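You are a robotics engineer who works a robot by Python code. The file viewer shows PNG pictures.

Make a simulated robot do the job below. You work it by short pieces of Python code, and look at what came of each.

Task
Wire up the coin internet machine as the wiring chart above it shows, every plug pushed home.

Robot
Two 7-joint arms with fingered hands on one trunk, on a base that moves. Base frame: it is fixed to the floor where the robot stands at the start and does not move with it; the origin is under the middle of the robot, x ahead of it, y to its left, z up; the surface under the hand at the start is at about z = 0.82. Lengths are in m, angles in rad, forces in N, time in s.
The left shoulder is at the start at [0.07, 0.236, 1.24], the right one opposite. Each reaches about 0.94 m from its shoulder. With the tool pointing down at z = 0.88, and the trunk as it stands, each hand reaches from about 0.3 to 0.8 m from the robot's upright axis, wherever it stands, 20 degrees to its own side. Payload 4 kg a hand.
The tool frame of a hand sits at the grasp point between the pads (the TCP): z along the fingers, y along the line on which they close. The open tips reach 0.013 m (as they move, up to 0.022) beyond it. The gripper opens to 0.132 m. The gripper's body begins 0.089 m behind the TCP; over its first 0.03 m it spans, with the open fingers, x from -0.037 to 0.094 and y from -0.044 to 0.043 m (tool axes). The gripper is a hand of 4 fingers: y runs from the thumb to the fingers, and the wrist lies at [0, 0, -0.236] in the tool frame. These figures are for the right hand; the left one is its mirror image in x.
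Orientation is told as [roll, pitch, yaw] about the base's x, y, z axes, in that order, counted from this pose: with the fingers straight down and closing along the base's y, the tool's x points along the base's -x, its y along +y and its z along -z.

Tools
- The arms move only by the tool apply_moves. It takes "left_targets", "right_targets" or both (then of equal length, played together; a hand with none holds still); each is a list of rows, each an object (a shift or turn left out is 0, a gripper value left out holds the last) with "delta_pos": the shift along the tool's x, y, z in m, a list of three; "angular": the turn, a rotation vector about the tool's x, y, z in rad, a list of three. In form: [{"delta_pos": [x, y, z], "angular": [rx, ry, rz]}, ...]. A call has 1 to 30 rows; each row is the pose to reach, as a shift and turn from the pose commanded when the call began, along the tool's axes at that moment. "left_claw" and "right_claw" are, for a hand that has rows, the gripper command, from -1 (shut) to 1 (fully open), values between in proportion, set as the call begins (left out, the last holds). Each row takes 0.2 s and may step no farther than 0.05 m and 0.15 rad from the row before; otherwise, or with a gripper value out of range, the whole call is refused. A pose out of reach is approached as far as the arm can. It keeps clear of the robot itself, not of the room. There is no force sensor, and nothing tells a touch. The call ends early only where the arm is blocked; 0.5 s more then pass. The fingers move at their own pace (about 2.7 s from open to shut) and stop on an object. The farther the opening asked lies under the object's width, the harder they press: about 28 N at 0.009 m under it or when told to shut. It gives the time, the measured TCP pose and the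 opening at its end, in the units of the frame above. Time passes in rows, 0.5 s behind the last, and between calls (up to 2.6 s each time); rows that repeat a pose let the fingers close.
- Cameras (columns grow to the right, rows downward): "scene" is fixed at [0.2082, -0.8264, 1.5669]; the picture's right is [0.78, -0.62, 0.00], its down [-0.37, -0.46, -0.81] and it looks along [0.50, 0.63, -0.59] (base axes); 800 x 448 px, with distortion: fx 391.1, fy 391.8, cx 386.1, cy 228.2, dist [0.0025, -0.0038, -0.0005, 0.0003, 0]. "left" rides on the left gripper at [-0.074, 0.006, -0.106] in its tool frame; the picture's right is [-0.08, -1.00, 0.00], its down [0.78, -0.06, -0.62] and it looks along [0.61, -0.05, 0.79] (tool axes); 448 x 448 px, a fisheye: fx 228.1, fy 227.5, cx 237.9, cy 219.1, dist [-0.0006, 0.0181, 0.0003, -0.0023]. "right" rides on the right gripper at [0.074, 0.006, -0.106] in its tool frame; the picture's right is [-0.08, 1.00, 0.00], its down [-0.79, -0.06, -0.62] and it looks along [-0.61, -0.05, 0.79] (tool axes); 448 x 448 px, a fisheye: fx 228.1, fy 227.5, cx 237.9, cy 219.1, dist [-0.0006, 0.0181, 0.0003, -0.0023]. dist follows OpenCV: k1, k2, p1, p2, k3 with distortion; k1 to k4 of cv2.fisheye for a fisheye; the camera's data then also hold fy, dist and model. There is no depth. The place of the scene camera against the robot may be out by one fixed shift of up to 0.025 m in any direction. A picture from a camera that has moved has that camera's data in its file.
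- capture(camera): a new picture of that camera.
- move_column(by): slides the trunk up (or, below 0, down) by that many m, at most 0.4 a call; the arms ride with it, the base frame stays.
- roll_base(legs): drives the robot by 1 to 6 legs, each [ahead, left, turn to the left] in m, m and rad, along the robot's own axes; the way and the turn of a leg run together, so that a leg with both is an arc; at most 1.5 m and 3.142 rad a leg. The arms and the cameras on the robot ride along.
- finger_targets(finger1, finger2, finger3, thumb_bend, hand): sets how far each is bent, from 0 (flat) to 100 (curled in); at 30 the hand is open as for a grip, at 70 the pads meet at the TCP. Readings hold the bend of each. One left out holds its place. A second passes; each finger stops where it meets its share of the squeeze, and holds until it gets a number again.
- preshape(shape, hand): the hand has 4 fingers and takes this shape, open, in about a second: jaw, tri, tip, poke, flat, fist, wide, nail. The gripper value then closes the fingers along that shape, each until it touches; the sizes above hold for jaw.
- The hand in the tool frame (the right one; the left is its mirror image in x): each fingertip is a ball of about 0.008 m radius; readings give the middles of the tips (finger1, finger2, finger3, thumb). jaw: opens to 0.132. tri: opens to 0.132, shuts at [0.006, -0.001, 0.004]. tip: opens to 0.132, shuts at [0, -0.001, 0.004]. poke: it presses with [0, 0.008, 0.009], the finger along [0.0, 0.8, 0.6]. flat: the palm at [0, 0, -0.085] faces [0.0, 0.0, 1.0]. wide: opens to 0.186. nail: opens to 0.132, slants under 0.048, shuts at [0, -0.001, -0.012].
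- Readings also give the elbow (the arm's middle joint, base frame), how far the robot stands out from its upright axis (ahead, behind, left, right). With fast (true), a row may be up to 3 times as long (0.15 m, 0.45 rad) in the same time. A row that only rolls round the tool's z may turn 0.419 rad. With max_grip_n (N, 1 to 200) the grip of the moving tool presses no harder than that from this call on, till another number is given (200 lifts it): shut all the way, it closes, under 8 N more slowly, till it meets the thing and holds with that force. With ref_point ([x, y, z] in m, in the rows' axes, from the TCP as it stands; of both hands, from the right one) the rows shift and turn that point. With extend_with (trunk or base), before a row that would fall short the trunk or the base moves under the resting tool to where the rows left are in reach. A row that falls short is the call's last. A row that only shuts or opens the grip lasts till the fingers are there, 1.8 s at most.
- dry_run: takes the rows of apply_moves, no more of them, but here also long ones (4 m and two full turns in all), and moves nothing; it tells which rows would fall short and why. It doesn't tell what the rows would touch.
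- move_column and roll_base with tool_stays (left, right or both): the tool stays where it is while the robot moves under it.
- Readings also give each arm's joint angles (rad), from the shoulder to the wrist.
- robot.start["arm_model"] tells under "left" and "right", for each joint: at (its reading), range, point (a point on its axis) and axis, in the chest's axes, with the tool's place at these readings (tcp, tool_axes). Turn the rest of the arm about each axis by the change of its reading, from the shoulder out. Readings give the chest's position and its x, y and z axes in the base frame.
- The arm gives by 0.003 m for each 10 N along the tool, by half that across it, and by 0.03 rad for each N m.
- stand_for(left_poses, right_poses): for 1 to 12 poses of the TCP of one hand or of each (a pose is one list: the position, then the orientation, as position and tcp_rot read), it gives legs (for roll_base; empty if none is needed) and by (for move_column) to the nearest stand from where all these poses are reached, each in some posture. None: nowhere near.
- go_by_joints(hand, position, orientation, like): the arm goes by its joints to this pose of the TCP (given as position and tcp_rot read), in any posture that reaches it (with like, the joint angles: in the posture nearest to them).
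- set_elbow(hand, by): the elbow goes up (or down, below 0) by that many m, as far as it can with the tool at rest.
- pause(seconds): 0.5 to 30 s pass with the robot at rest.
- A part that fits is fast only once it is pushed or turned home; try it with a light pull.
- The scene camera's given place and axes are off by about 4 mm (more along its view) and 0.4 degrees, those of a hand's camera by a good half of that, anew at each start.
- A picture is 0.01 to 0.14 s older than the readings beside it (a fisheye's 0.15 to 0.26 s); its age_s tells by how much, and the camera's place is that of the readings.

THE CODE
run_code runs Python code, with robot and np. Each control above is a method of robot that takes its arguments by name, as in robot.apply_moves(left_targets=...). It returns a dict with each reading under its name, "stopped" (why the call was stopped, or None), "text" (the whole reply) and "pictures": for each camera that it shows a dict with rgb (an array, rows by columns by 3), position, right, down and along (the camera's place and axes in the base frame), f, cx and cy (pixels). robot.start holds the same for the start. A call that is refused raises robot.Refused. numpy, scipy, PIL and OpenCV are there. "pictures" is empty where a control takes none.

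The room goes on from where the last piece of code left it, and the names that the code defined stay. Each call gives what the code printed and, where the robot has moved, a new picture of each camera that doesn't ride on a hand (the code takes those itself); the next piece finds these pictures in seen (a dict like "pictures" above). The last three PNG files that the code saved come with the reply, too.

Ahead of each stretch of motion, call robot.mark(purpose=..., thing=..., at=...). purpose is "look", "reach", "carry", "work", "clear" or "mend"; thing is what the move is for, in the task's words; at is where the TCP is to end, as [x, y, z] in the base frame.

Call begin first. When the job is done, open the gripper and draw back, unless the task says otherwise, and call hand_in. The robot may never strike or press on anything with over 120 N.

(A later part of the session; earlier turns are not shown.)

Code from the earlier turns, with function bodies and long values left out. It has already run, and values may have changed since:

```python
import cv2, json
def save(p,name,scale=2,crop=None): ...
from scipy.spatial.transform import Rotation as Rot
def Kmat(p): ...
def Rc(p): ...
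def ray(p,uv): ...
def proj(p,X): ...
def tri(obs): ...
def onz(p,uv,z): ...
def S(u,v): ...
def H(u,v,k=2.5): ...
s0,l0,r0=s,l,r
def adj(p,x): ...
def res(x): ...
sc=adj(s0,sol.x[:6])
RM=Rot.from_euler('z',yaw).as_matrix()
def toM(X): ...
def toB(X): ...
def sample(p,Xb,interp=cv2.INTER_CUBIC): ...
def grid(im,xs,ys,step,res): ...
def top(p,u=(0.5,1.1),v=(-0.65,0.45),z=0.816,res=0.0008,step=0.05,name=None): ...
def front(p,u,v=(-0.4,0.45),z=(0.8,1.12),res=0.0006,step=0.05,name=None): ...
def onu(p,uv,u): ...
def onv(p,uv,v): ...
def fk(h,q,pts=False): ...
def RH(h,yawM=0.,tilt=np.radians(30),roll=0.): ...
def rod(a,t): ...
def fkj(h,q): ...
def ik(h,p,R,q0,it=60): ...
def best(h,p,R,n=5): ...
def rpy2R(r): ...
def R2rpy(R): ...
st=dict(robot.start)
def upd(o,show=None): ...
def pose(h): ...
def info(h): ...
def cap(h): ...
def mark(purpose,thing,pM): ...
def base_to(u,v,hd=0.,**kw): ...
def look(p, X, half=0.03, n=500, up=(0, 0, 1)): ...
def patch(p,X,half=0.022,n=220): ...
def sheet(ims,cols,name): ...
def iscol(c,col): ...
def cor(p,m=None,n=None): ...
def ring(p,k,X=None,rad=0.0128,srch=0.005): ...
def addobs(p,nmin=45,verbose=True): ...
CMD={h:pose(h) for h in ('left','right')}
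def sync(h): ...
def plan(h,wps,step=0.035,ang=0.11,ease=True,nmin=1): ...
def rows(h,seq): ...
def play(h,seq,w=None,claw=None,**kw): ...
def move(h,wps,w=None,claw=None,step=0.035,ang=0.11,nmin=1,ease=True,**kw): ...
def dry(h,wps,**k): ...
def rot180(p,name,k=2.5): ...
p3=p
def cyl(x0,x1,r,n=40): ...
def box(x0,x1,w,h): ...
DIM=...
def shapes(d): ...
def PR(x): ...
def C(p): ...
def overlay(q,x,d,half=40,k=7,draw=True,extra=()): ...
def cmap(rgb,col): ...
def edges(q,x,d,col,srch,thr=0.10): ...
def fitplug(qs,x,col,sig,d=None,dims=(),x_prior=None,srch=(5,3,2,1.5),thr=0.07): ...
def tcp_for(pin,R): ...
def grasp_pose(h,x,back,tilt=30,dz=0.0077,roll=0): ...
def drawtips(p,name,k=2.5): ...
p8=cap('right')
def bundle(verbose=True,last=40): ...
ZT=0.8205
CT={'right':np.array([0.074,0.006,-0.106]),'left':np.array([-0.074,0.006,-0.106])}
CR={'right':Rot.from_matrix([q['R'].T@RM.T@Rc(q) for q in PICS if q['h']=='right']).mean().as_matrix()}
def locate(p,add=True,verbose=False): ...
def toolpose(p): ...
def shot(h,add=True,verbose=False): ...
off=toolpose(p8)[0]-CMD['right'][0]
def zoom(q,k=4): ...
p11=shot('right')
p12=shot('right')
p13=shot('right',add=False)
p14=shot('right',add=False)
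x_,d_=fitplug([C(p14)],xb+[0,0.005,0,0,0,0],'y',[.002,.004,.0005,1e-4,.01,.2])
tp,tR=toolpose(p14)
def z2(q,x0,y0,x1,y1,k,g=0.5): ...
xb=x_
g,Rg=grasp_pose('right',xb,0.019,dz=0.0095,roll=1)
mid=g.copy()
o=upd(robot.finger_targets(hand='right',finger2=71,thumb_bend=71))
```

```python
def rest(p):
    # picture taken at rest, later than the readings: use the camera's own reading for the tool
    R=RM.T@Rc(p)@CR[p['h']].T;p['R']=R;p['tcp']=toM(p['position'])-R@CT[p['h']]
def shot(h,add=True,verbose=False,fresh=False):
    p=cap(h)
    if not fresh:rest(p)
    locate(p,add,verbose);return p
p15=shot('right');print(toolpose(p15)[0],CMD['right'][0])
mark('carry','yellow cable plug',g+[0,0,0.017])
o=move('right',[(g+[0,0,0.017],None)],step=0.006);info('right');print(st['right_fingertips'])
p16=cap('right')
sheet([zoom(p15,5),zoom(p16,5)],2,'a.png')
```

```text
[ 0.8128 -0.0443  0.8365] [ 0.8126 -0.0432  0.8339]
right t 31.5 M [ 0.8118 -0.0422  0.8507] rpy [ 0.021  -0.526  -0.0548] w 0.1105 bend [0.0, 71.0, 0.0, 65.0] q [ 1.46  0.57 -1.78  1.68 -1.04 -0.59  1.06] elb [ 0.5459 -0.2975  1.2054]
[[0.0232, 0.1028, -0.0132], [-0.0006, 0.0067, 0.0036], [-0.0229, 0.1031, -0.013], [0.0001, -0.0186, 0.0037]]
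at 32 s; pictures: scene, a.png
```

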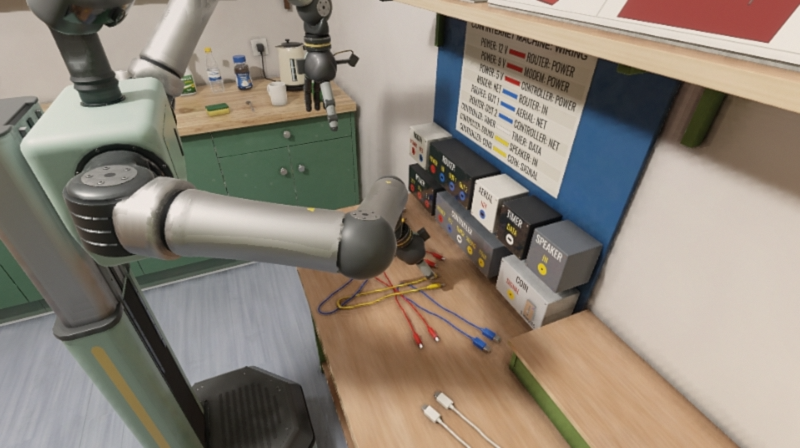

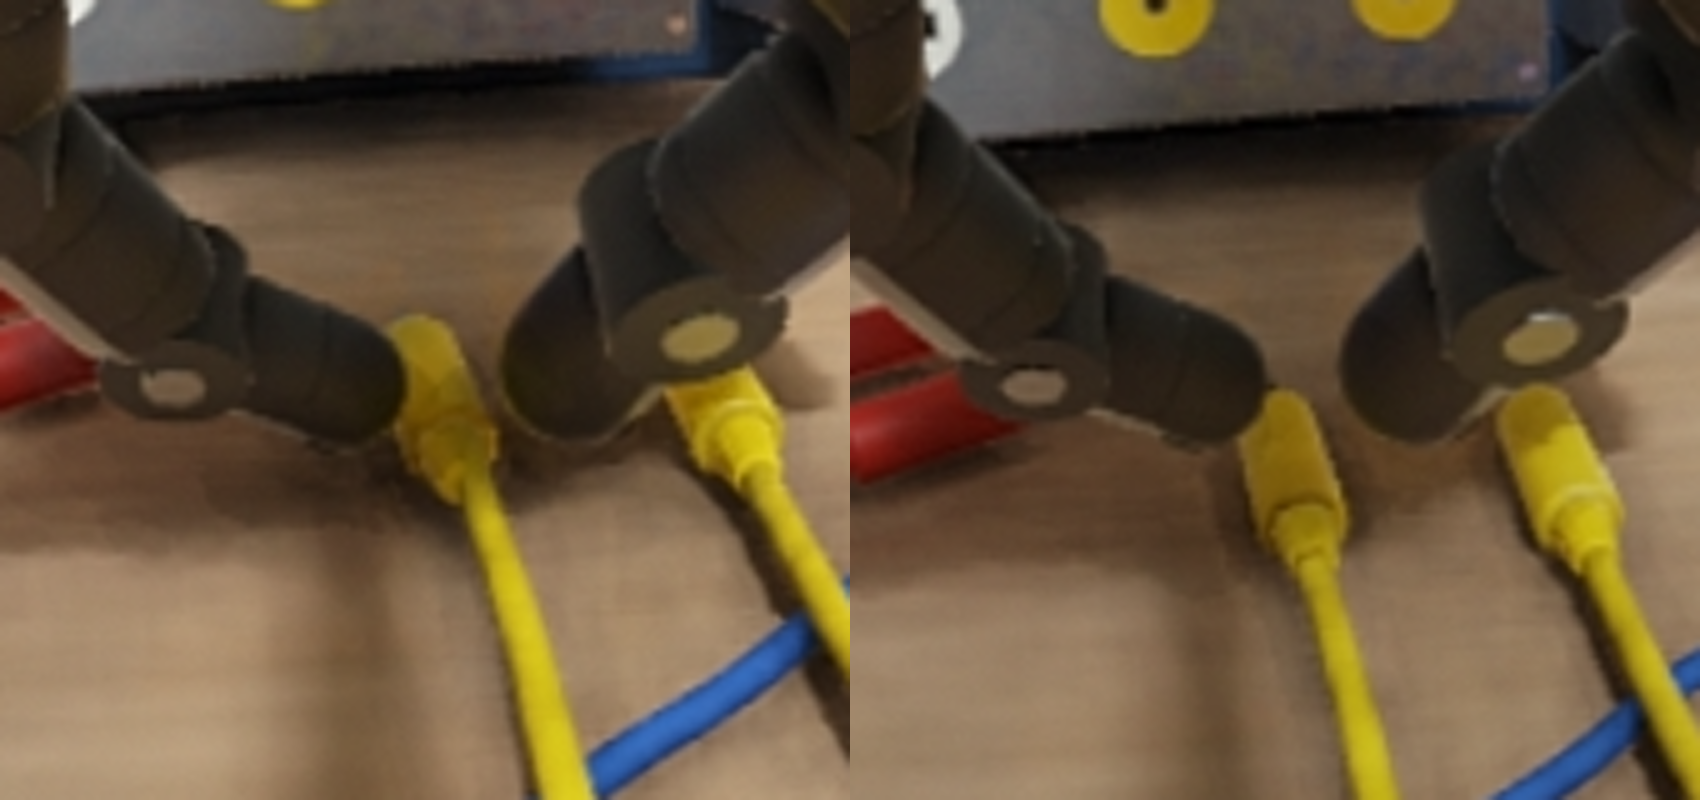

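```python
mark('mend','yellow cable plug',g+[0,-0.018,0.003])
o=upd(robot.finger_targets(hand='right',finger2=0,thumb_bend=65))
o=move('right',[(g+[-0.001,-0.001,0.0035],None),(g+[-0.002,-0.019,0.0035],None),(g+[0,-0.015,0.02],None),(g+[0.004,-0.002,0.034],None)],step=0.008)
upd(robot.preshape(shape='nail',hand='right'))
o=move('right',[(g+[0.006,-0.002,0.012],None)],w=0.02,nmin=11);info('right');print(st['right_fingertips'])
```

```text
right t 39.1 M [ 0.8173 -0.0444  0.8445] rpy [ 0.021  -0.526  -0.0548] w 0.0226 bend [2.0, 70.0, 2.0, 51.0] q [ 1.46  0.57 -1.79  1.66 -1.02 -0.58  1.04] elb [ 0.5467 -0.2928  1.2036]
[[0.0226, 0.1004, -0.0105], [0.0, 0.0181, -0.0111], [-0.0229, 0.1, -0.0101], [0.0001, -0.0221, -0.0128]]
at 39 s; pictures: scene
```

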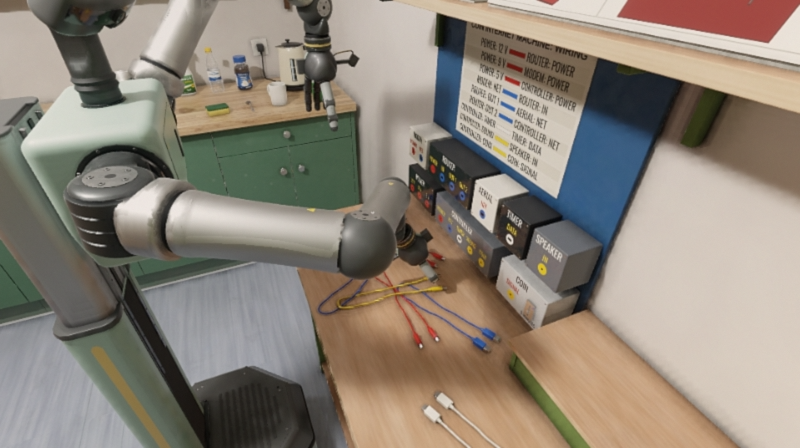

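```python
p17=shot('right');print(toolpose(p17)[0],CMD['right'][0])
xb,d_=fitplug([C(p17)],xb,'y',[.003,.004,.0003,1e-4,.005,.2],x_prior=np.r_[xb[:2],0.826,0,0,xb[5]])
rot180(p17,'a.png')
```

```text
[ 0.8186 -0.044   0.8451] [ 0.8186 -0.0452  0.8459]
fit [ 0.8336 -0.0477  0.8261  0.      0.002   0.0025] sd [0.0005 0.0001 0.0003 0.0001 0.0048 0.0065] n [93] {}
at 39 s; pictures: a.png
```

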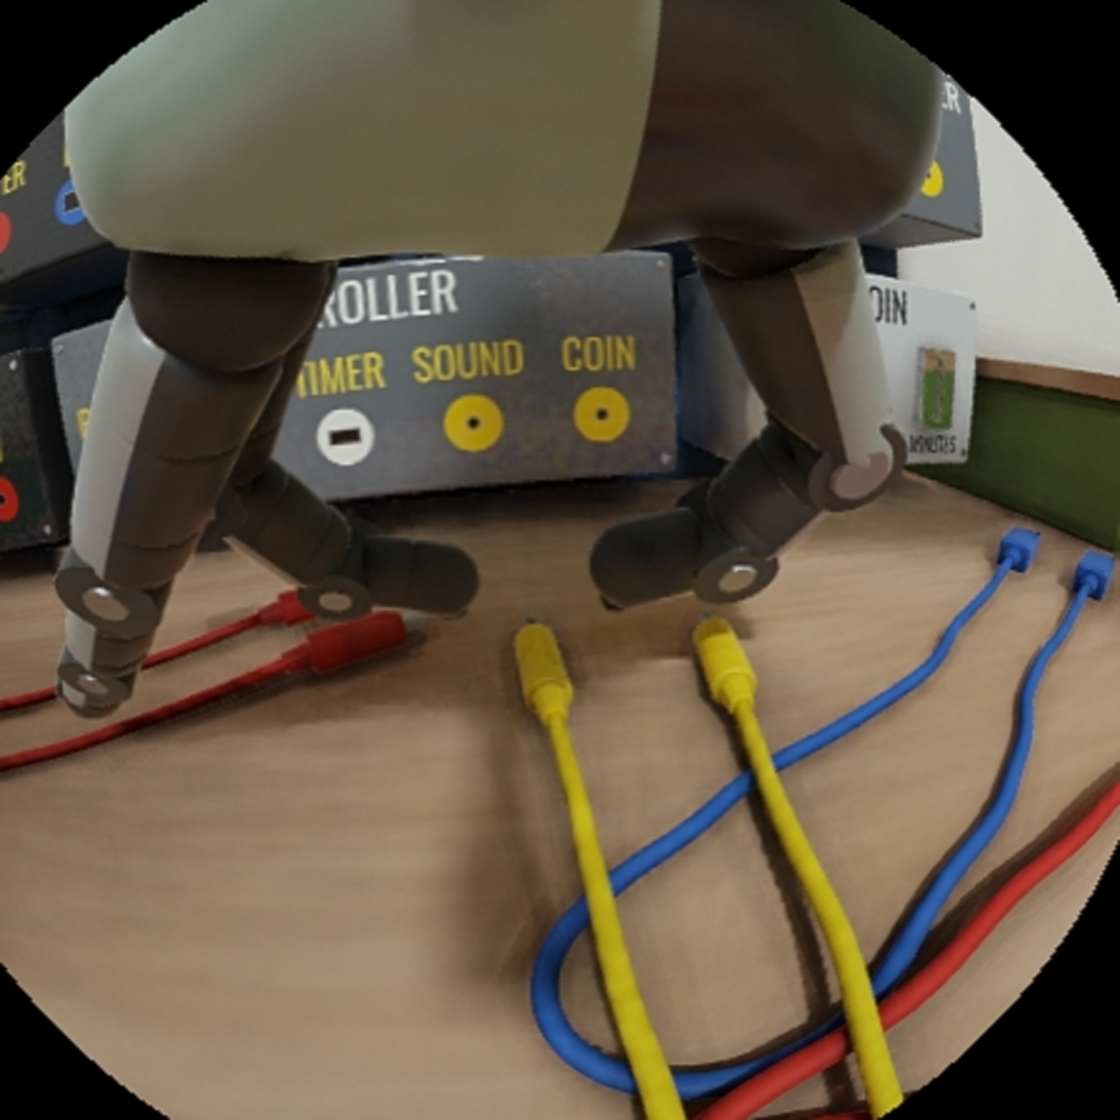

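```python
# size of the block on the hand's far side, from the first scene picture
for uv in [S(326,398),S(328,474),S(272,392)]:
    d=ray(sc,uv);t=(-0.2998-sc['position'][1])/d[1];print('block',sc['position']+t*d-np.array([0.4736,-0.2998,1.23]))
NP_=np.array([0,-0.0015,-0.012])
def RG(h,yw,tilt=20,roll=5,skew=4):
    sg=1 if h=='right' else -1
    return RH(h,yw+sg*np.radians(skew),np.radians(tilt),sg*np.radians(roll))
def gpose(h,x,back=0.023,dz=0.008,**k):
    R=RG(h,x[5],**k);c=x[:3]+Rot.from_euler('z',x[5]).apply([-back,0,0]);c[2]=ZT+dz
    return c-R@NP_,R
g,Rg=gpose('right',xb);print(g,[ (g+Rg@t)[2]-ZT for t in np.array(st['right_fingertips'])])
mark('reach','yellow cable plug',g)
o=move('right',[(g+[0,0,0.014],Rg),(g,Rg)],step=0.008,ang=0.07);info('right');print(st['right_fingertips'])
```

```text
block [0.0628 0.     0.1283]
block [0.0617 0.     0.0984]
block [0.0388 0.     0.1355]
[ 0.8145 -0.0449  0.8174] [np.float64(0.007776753408663684), np.float64(0.008865747431857529), np.float64(0.022870143119582798), np.float64(0.006919413279386388)]
right t 40.8 M [ 0.8136 -0.0408  0.8219] rpy [ 0.081  -0.35    0.0472] w 0.0195 bend [3.0, 70.0, 3.0, 54.0] q [ 1.44  0.56 -1.77  1.51 -1.   -0.31  0.83] elb [ 0.5468 -0.2907  1.1984]
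[[0.0226, 0.1004, -0.0105], [0.0, 0.0181, -0.0111], [-0.0229, 0.1, -0.0101], [-0.001, -0.0179, -0.014]]
at 41 s; pictures: scene
```

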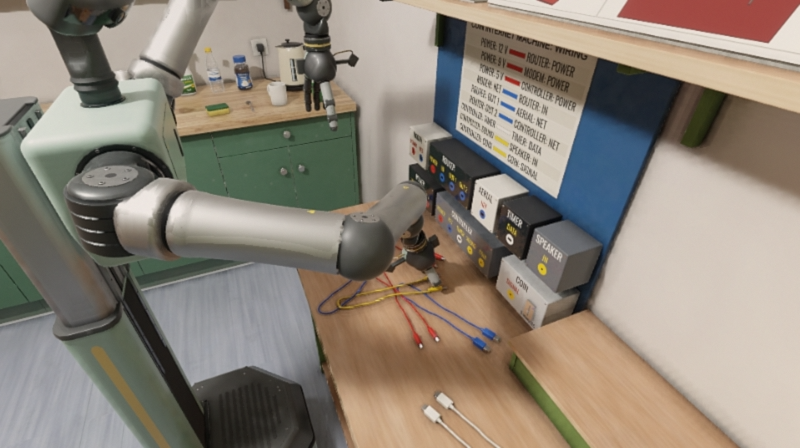

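```python
p18=shot('right');tp,tR=toolpose(p18);print(tp,CMD['right'][0],R2rpy(tR),R2rpy(Rg),[ (tp+tR@t)[2]-ZT for t in np.array(st['right_fingertips'])])
xb,d_=fitplug([C(p18)],xb,'y',[.002,.002,.0005,1e-4,.005,.2])
print('plug in tool',tR.T@(xb[:3]+PR(xb)@[-.023,0,0]-tp))
drawtips(p18,'a.png')
```

```text
[ 0.8153 -0.0436  0.8182] [ 0.8145 -0.0449  0.8174] [ 0.0881 -0.3492  0.0413] [ 0.0928 -0.3477  0.0406] [np.float64(0.008102098691239679), np.float64(0.009589820964376772), np.float64(0.02326096401802924), np.float64(0.009669376694267595)]
fit [ 0.8321 -0.0485  0.8262  0.      0.0036 -0.0125] sd [0.0006 0.0001 0.0003 0.0001 0.0048 0.0056] n [100] {}
plug in tool [ 0.0032 -0.0035 -0.0101]
at 41 s; pictures: a.png
```

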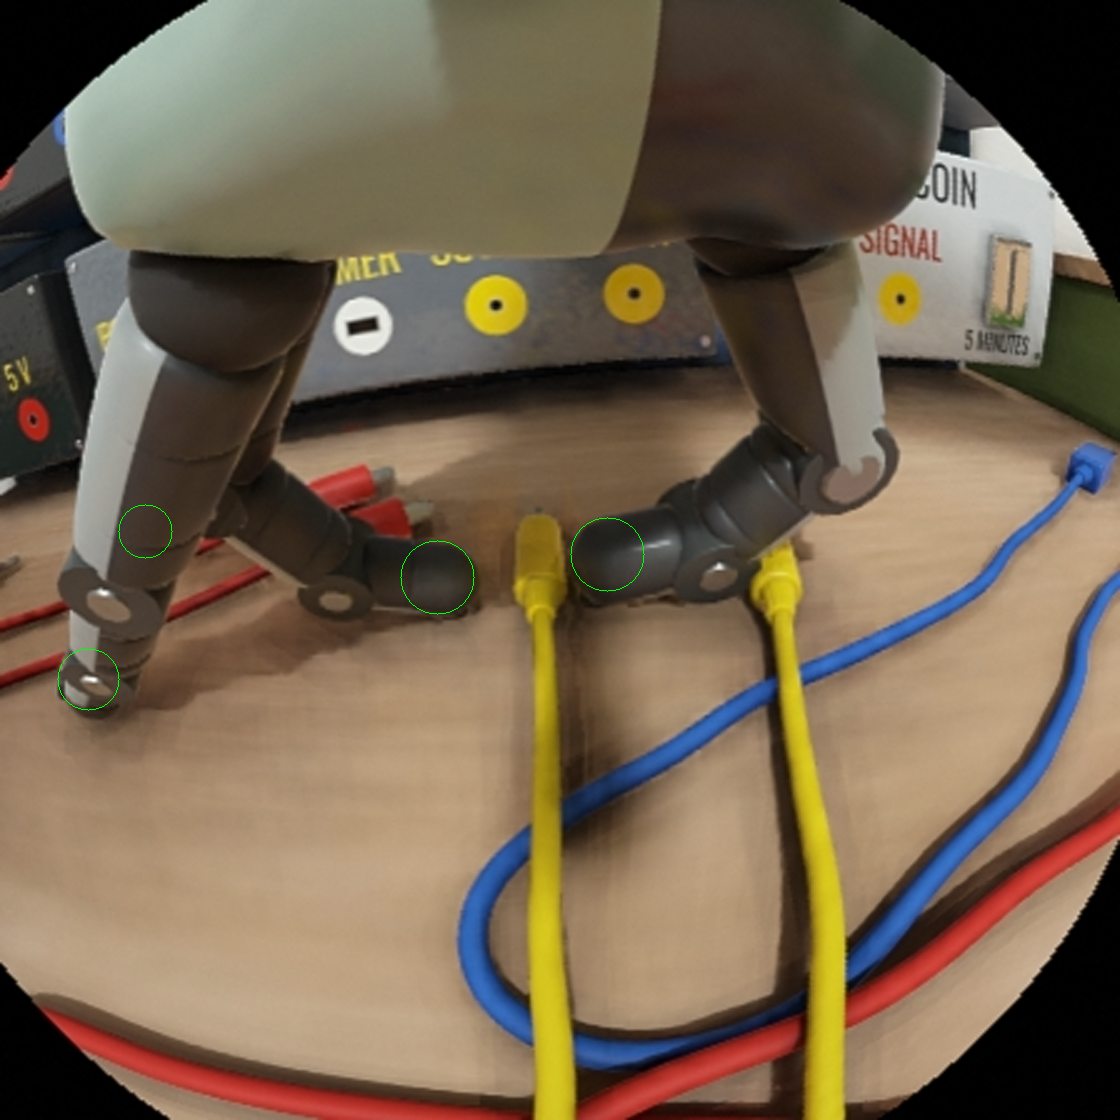

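```python
o=play('right',[CMD['right']],claw=-1,max_grip_n=6);info('right');print(st['right_fingertips'])
```

```text
right t 42.6 M [ 0.8132 -0.0447  0.8189] rpy [ 0.093  -0.347   0.0392] w 0.0061 bend [6.0, 74.0, 13.0, 91.0] q [ 1.44  0.57 -1.77  1.51 -0.99 -0.3   0.82] elb [ 0.5463 -0.2956  1.1959]
[[0.0219, 0.0971, -0.0076], [-0.0007, 0.0086, -0.0109], [-0.022, 0.0908, -0.0027], [0.0006, -0.014, -0.014]]
at 43 s; pictures: scene
```

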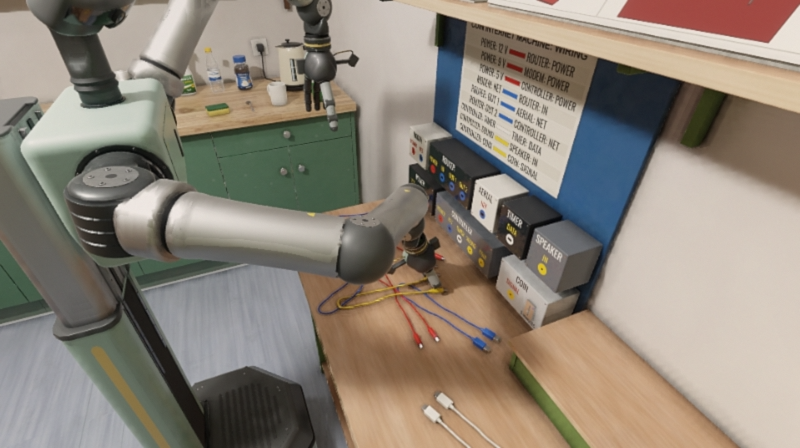

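```python
p19=shot('right');tp,tR=toolpose(p19);print(tp,CMD['right'][0],R2rpy(tR))
sheet([z2(p,160,180,280,280,7,0.7) for p in (p18,p19)],2,'a.png');rot180(p19,'b.png',2)
```

```text
[ 0.814  -0.0432  0.82  ] [ 0.8145 -0.0449  0.8174] [ 0.1001 -0.348   0.0373]
at 43 s; pictures: a.png, b.png
```

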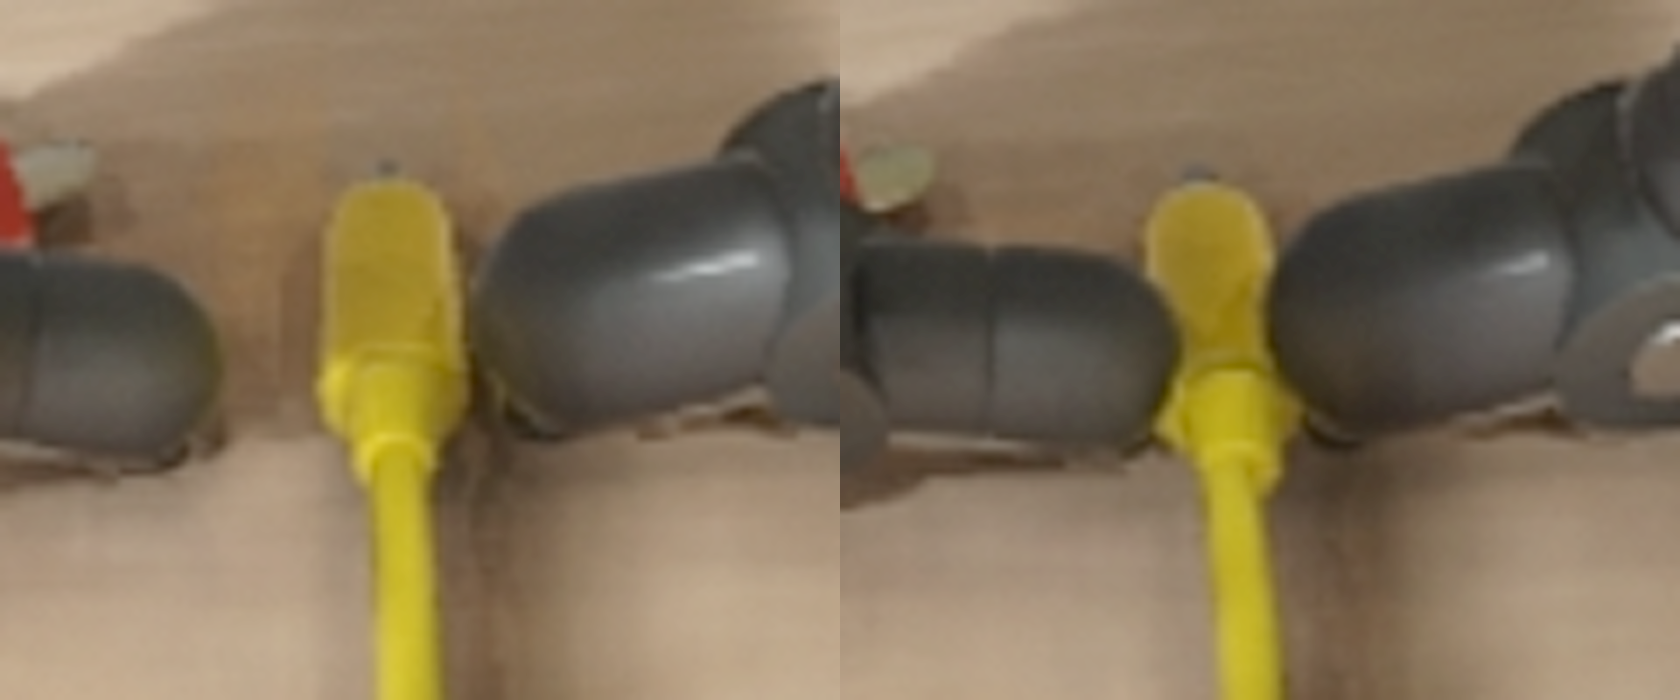

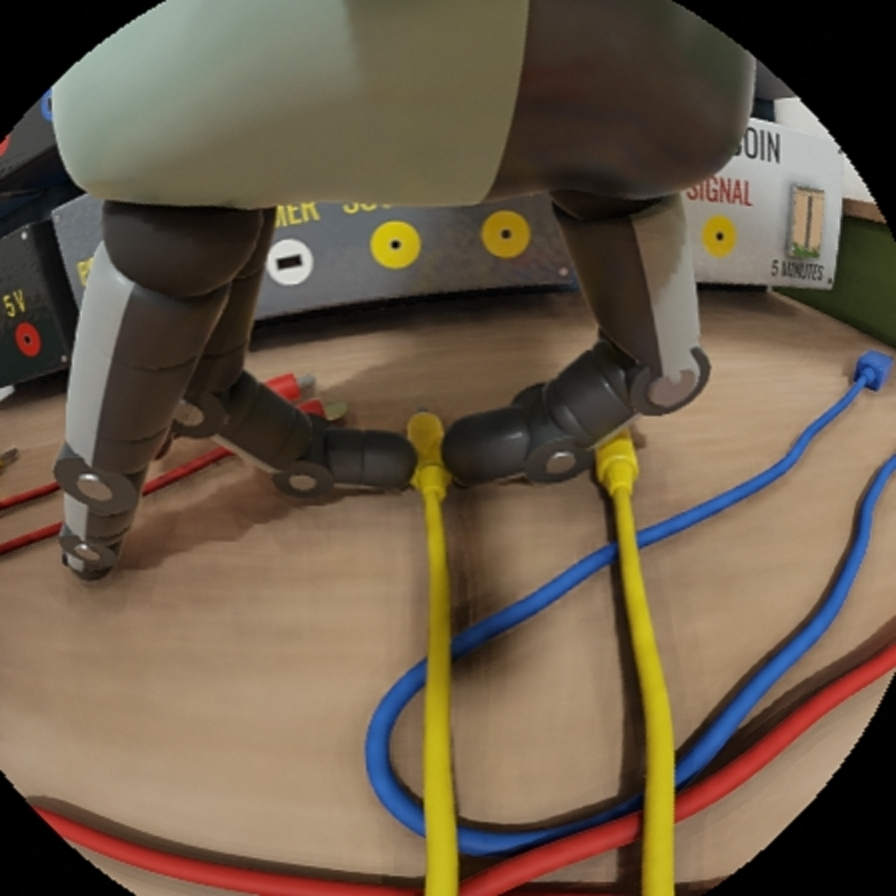

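```python
mark('carry','yellow cable plug',g+[0,0,0.025])
o=move('right',[(g+[0,0,0.025],None)],step=0.008);info('right');print(st['right_fingertips'])
```

```text
right t 44.2 M [ 0.8132 -0.0454  0.843 ] rpy [ 0.092  -0.351   0.0422] w 0.0045 bend [13.0, 75.0, 12.0, 90.0] q [ 1.47  0.59 -1.74  1.55 -1.04 -0.3   0.85] elb [ 0.5476 -0.2988  1.2053]
[[0.0226, 0.0899, -0.002], [-0.0006, 0.0084, -0.0114], [-0.022, 0.0908, -0.0027], [0.0002, -0.0132, -0.0125]]
at 44 s; pictures: scene
```

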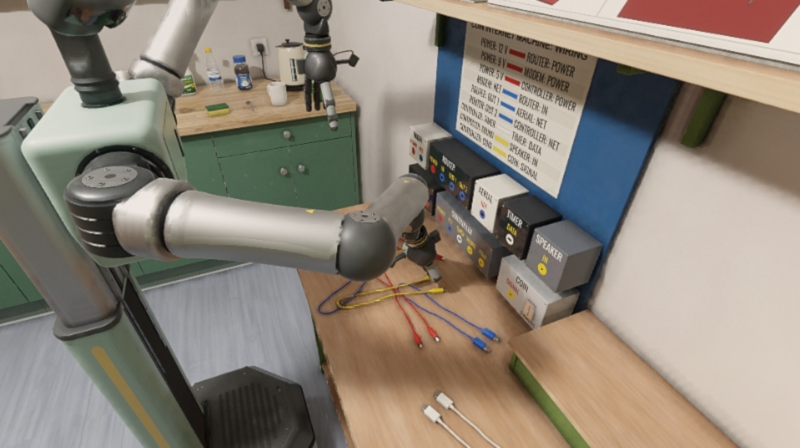

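```python
p20=shot('right');tp,tR=toolpose(p20);print(tp,CMD['right'][0],R2rpy(tR))
sheet([z2(p,160,180,280,280,7,0.7) for p in (p19,p20)],2,'a.png');rot180(p20,'b.png',2)
```

```text
[ 0.816  -0.0461  0.8416] [ 0.8145 -0.0449  0.8424] [ 0.0894 -0.3493  0.0398]
at 45 s; pictures: a.png, b.png
```

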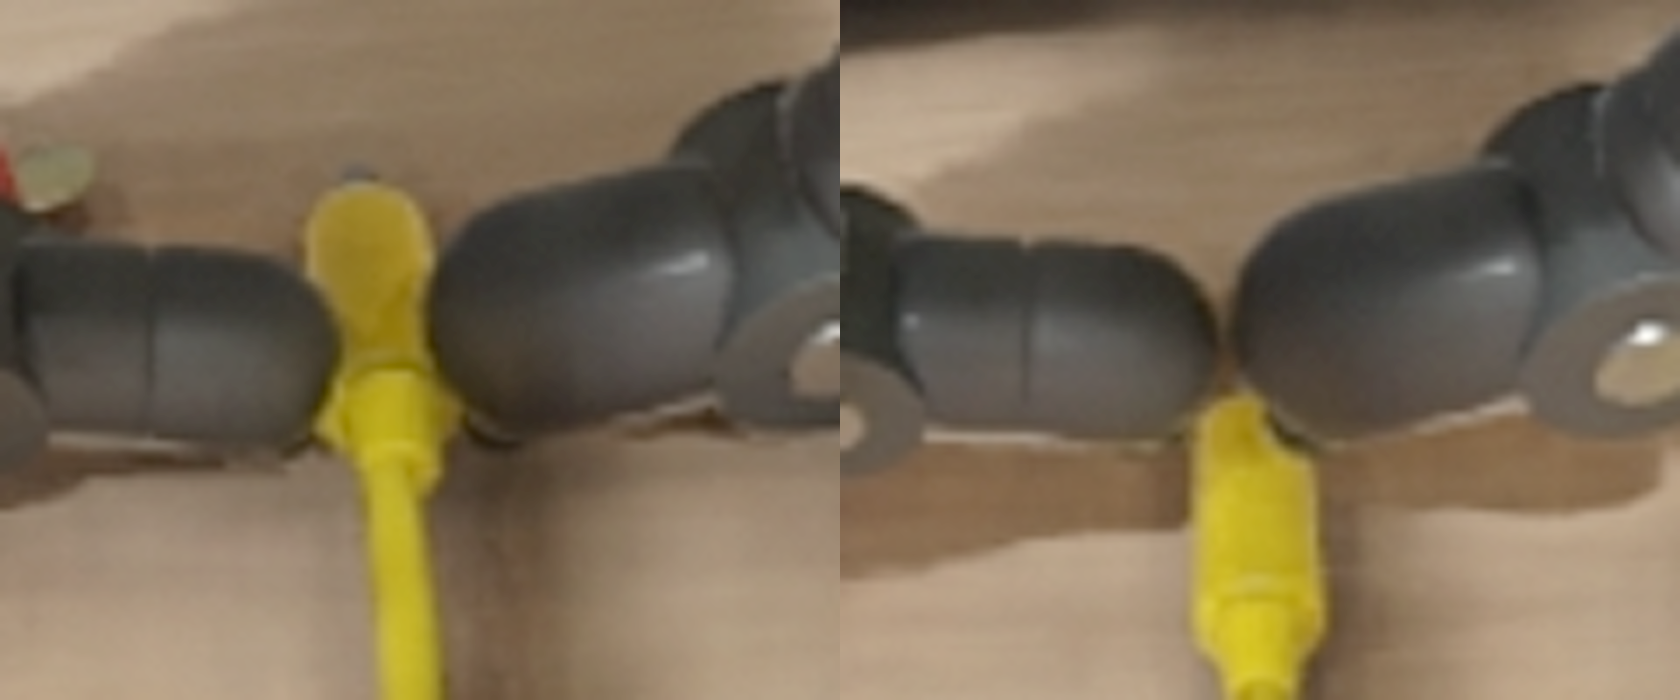

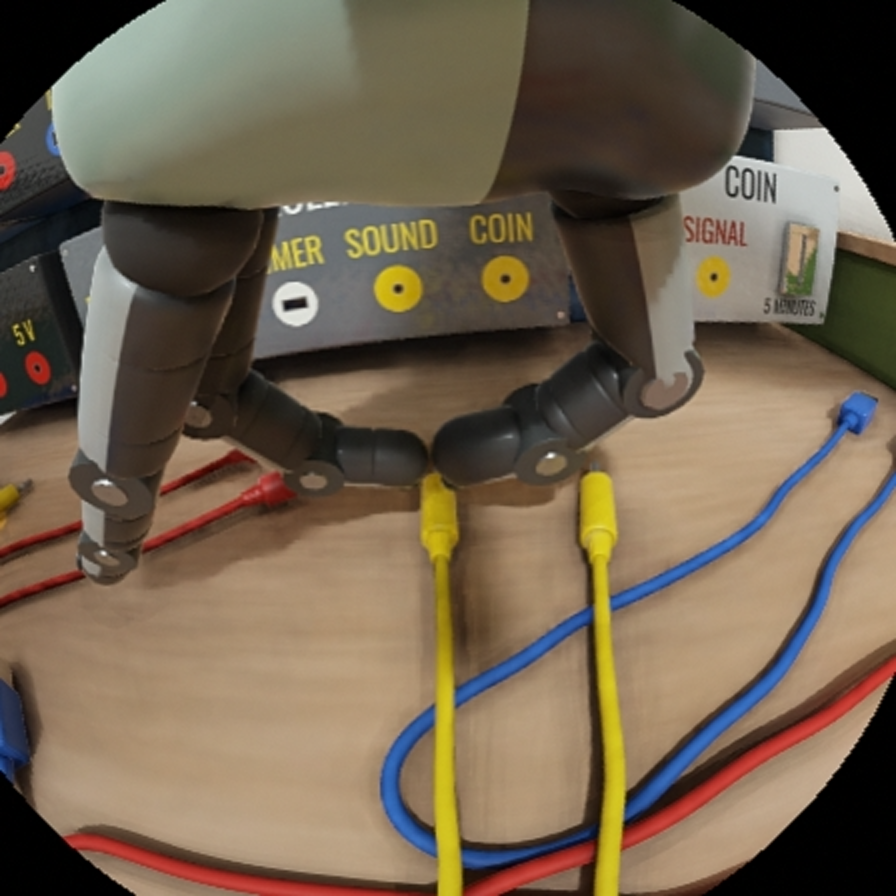

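```python
xb,d_=fitplug([C(p20)],xb,'y',[.003,.004,.0003,1e-4,.005,.2],x_prior=np.r_[xb[:2],0.826,0,0,xb[5]])
g,Rg=gpose('right',xb,back=0.021,dz=0.0055,tilt=0,roll=2.5,skew=0);print(g)
mark('mend','yellow cable plug',g)
o=move('right',[(g+[0,0,0.024],Rg)],w=0.019,ang=0.09)
o=move('right',[(g,Rg)],step=0.008);info('right');print(st['right_fingertips'])
```

```text
fit [ 0.8342 -0.0509  0.8261 -0.      0.0011 -0.0105] sd [0.0004 0.0001 0.0003 0.0001 0.0049 0.0072] n [92] {}
[ 0.8133 -0.0487  0.8141]
right t 47.6 M [ 0.8127 -0.0468  0.8165] rpy [ 0.039  -0.006  -0.0098] w 0.0182 bend [2.0, 70.0, 1.0, 54.0] q [ 1.52  0.3  -1.9   1.05 -1.21  0.15  0.79] elb [ 0.578  -0.2057  1.2187]
[[0.0231, 0.1001, -0.0103], [0.0, 0.0167, -0.0113], [-0.023, 0.1021, -0.0111], [-0.0005, -0.0177, -0.0133]]
at 48 s; pictures: scene
```

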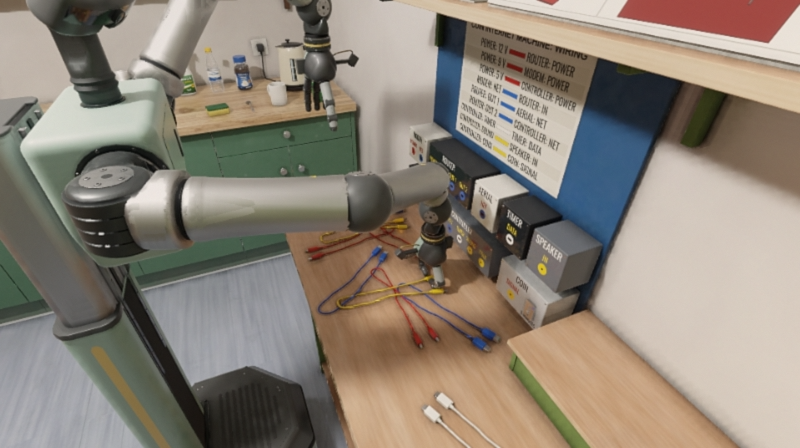

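```python
p21=shot('right');tp,tR=toolpose(p21);print(tp,CMD['right'][0],R2rpy(tR),R2rpy(Rg),[ round((tp+tR@t)[2]-ZT,4) for t in np.array(st['right_fingertips'])])
xb,d_=fitplug([C(p21)],xb,'y',[.002,.002,.0005,1e-4,.005,.2])
print('plug in tool',tR.T@(xb[:3]+PR(xb)@[-.021,0,0]-tp))
rot180(p21,'a.png')
```

```text
[ 0.813  -0.0482  0.8173] [ 0.8133 -0.0487  0.8141] [ 0.0397 -0.0079 -0.0112] [ 0.0436  0.     -0.0105] [np.float64(0.0109), np.float64(0.0088), np.float64(0.0122), np.float64(0.0094)]
fit [ 0.8335 -0.0511  0.8266  0.      0.0026 -0.0147] sd [0.0003 0.0001 0.0004 0.0001 0.0049 0.005 ] n [116] {}
plug in tool [ 0.0004 -0.0023 -0.0094]
at 48 s; pictures: a.png
```

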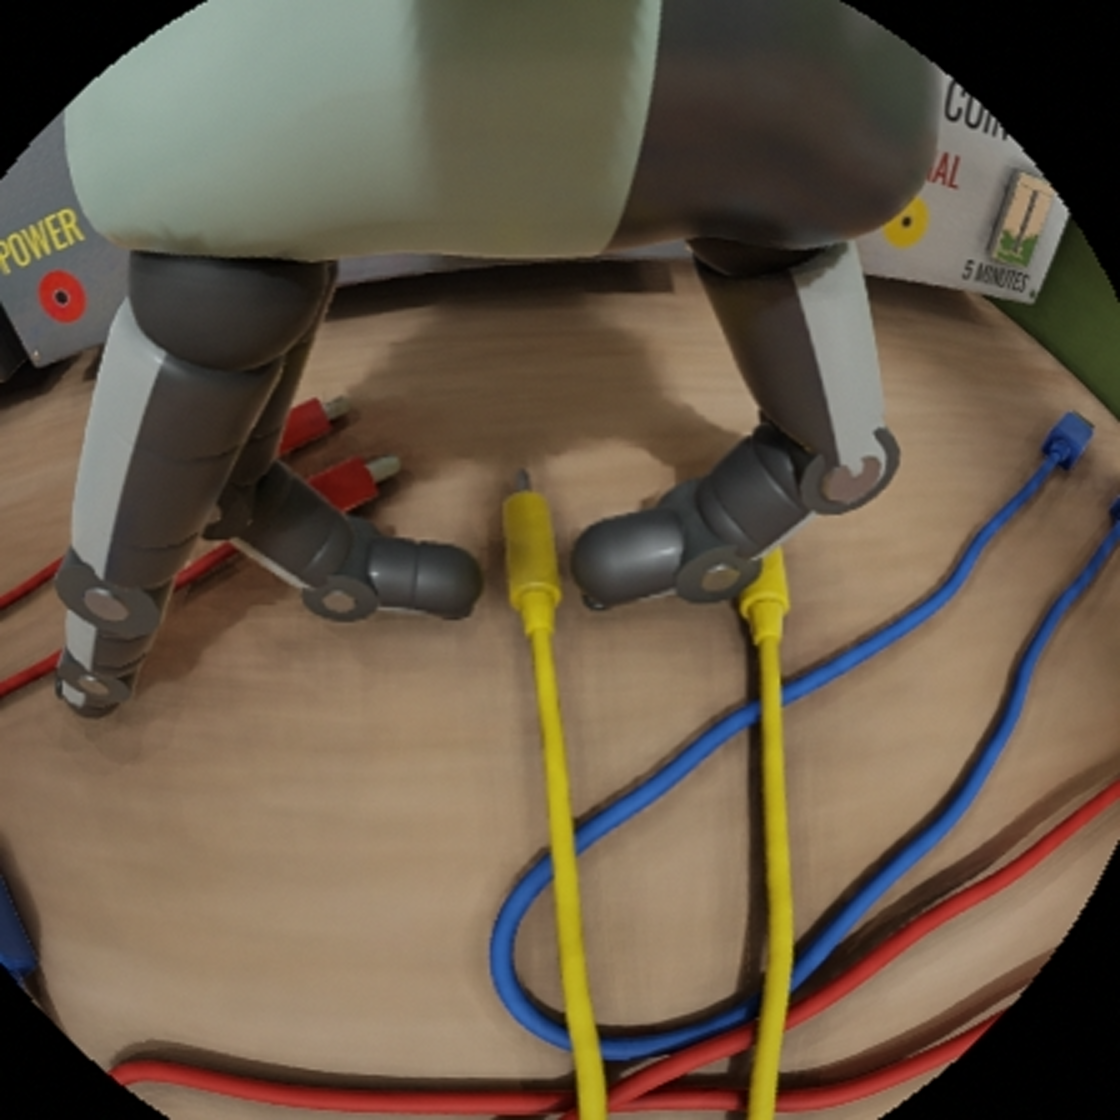

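```python
o=play('right',[CMD['right']],w=0.002,max_grip_n=5);info('right');print(st['right_fingertips'])
p22=cap('right')
mark('carry','yellow cable plug',g+[0,0,0.032])
o=move('right',[(g+[0,0,0.032],None)],step=0.008,ease=False);info('right');print(st['right_fingertips'])
p23=cap('right')
```

```text
right t 48.4 M [ 0.8124 -0.0473  0.8162] rpy [ 0.041  -0.007  -0.0118] w 0.01 bend [3.0, 73.0, 1.0, 57.0] q [ 1.52  0.3  -1.9   1.05 -1.21  0.15  0.79] elb [ 0.578  -0.2057  1.2187]
[[0.0231, 0.1001, -0.0103], [0.0003, 0.0104, -0.0113], [-0.023, 0.1021, -0.0111], [0.0005, -0.015, -0.0127]]
right t 50.0 M [ 0.8102 -0.0476  0.8469] rpy [ 0.041  -0.004  -0.0098] w 0.0062 bend [12.0, 74.0, 12.0, 90.0] q [ 1.57  0.33 -1.88  1.1  -1.26  0.16  0.81] elb [ 0.5781 -0.2182  1.2343]
[[0.0234, 0.0922, -0.0026], [0.0002, 0.0087, -0.011], [-0.0227, 0.0912, -0.0033], [0.0, -0.0137, -0.0125]]
at 50 s; pictures: scene
```

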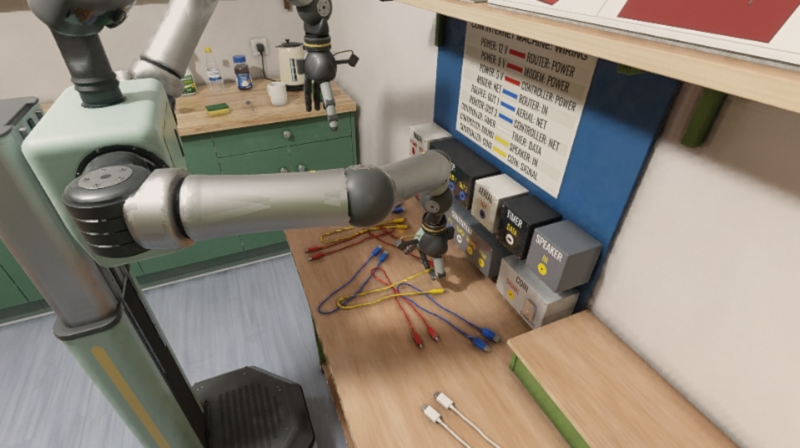

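```python
p24=shot('right');tp,tR=toolpose(p24);print(tp,CMD['right'][0],R2rpy(tR))
sheet([z2(p,160,175,280,275,6,0.7) for p in (p21,p22,p23,p24)],2,'a.png')
```

```text
[ 0.8136 -0.0484  0.8464] [ 0.8133 -0.0487  0.8461] [ 0.0433 -0.0056 -0.011 ]
at 50 s; pictures: a.png
```

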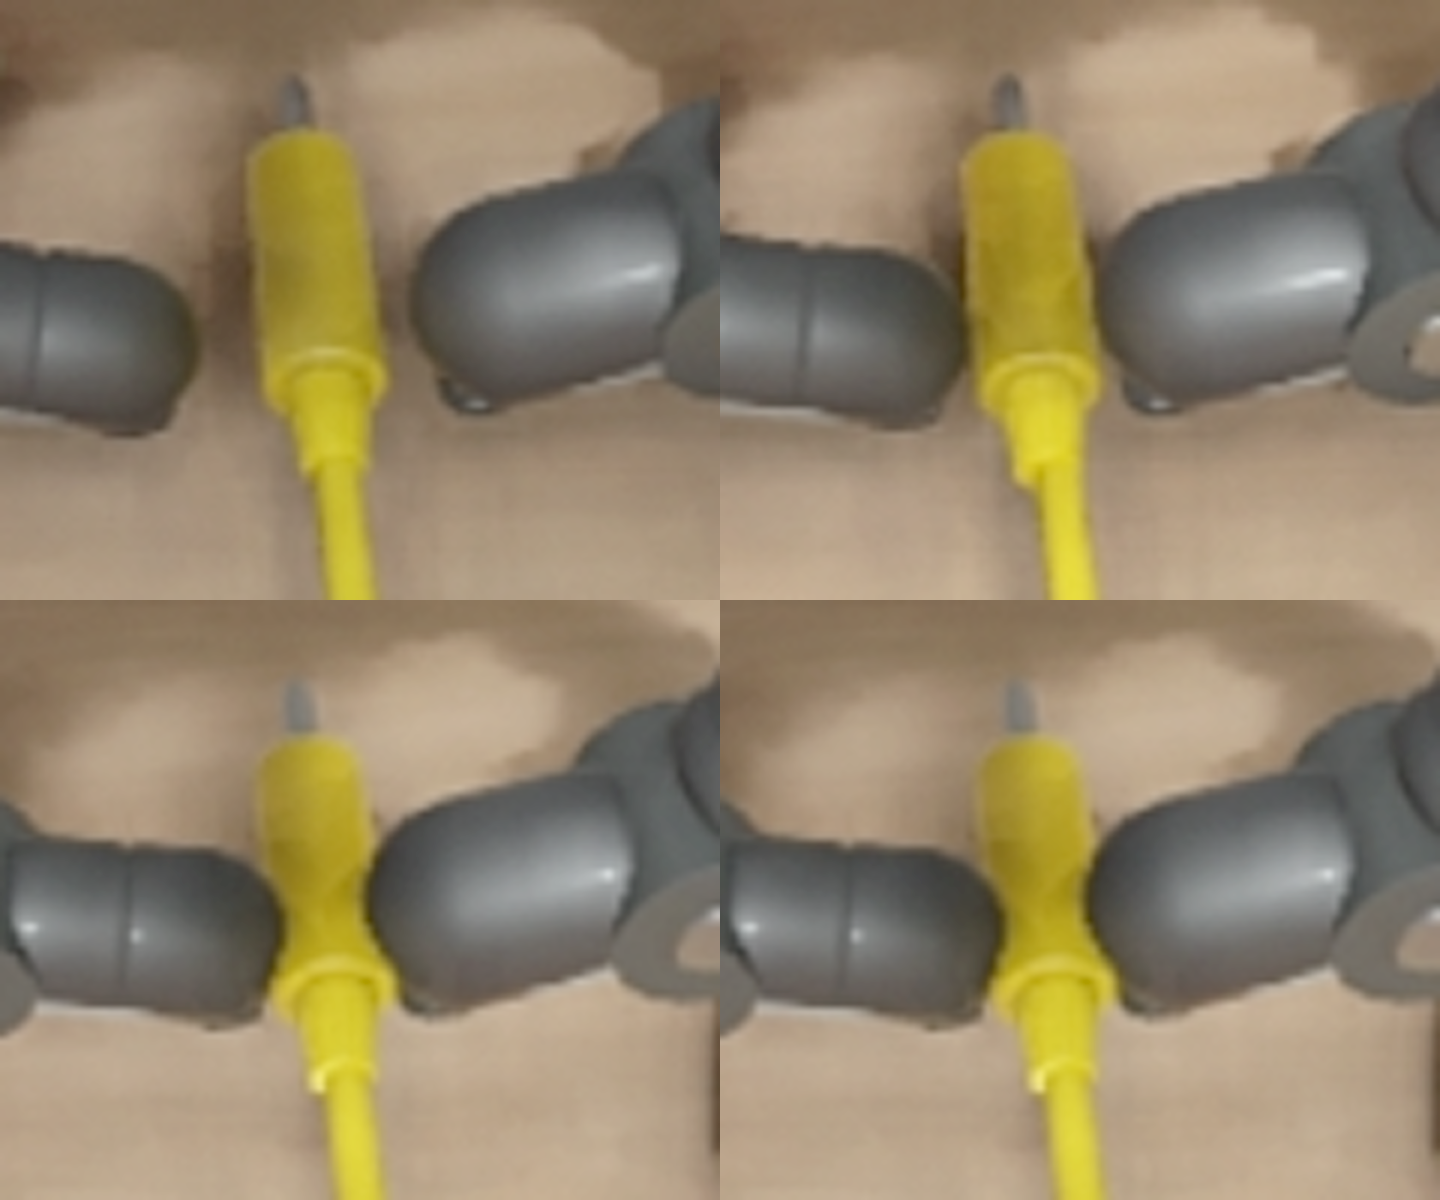

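```python
def tool_cam(p):
    # the picture with its camera placed in the tool frame (taken as the M frame)
    h=p['h'];q=dict(p);R=RM@CR[h];q['position']=toB(CT[h]);q['right'],q['down'],q['along']=R.T
    return cor(q)
FL={'right':np.diag([-1.,1,-1]),'left':np.diag([1.,-1,-1])}   # tool axes in the "hand level" frame: x ahead, y left, z up
def hand_cam(p):
    h=p['h'];q=dict(p);R=RM@FL[h]@CR[h];q['position']=toB(FL[h]@CT[h]);q['right'],q['down'],q['along']=R.T
    return cor(q)
xh=np.array([0.021,-0.002,0.0085,0,0,0])
x24,_=fitplug([hand_cam(p24)],xh,'y',[.002,.002,.001,1e-4,.1,.1],srch=(3,2,1.5,1.5))
o=play('right',[CMD['right']]*8,w=0.002,max_grip_n=12);info('right');print(st['right_fingertips'])
p25=cap('right')
x25,_=fitplug([hand_cam(p25)],xh,'y',[.002,.002,.001,1e-4,.1,.1],srch=(3,2,1.5,1.5))
sheet([z2(p,160,175,280,275,6,0.7) for p in (p24,p25)],2,'a.png')
sheet([overlay(hand_cam(p),x_,DIM['y'],half=45,k=7) for p,x_ in ((p24,x24),(p25,x25))],2,'b.png')
save(cap('scene'),'c.png',7,(380,170,500,300))
```

```text
fit [ 0.0203 -0.003   0.0085 -0.      0.0084 -0.0003] sd [0.0007 0.0001 0.0006 0.0001 0.0289 0.006 ] n [97] {}
right t 51.6 M [ 0.8102 -0.0475  0.8466] rpy [ 0.041  -0.004  -0.0098] w 0.0048 bend [26.0, 74.0, 19.0, 90.0] q [ 1.57  0.33 -1.88  1.1  -1.26  0.16  0.81] elb [ 0.5781 -0.2182  1.2343]
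[[0.0225, 0.078, 0.0042], [0.0002, 0.0087, -0.011], [-0.0229, 0.0836, 0.0016], [-0.0004, -0.0128, -0.0124]]
fit [ 0.0203 -0.0028  0.0084  0.      0.0008 -0.0004] sd [0.0007 0.0001 0.0006 0.0001 0.0306 0.0062] n [88] {}
at 52 s; pictures: scene, a.png, b.png, c.png
```

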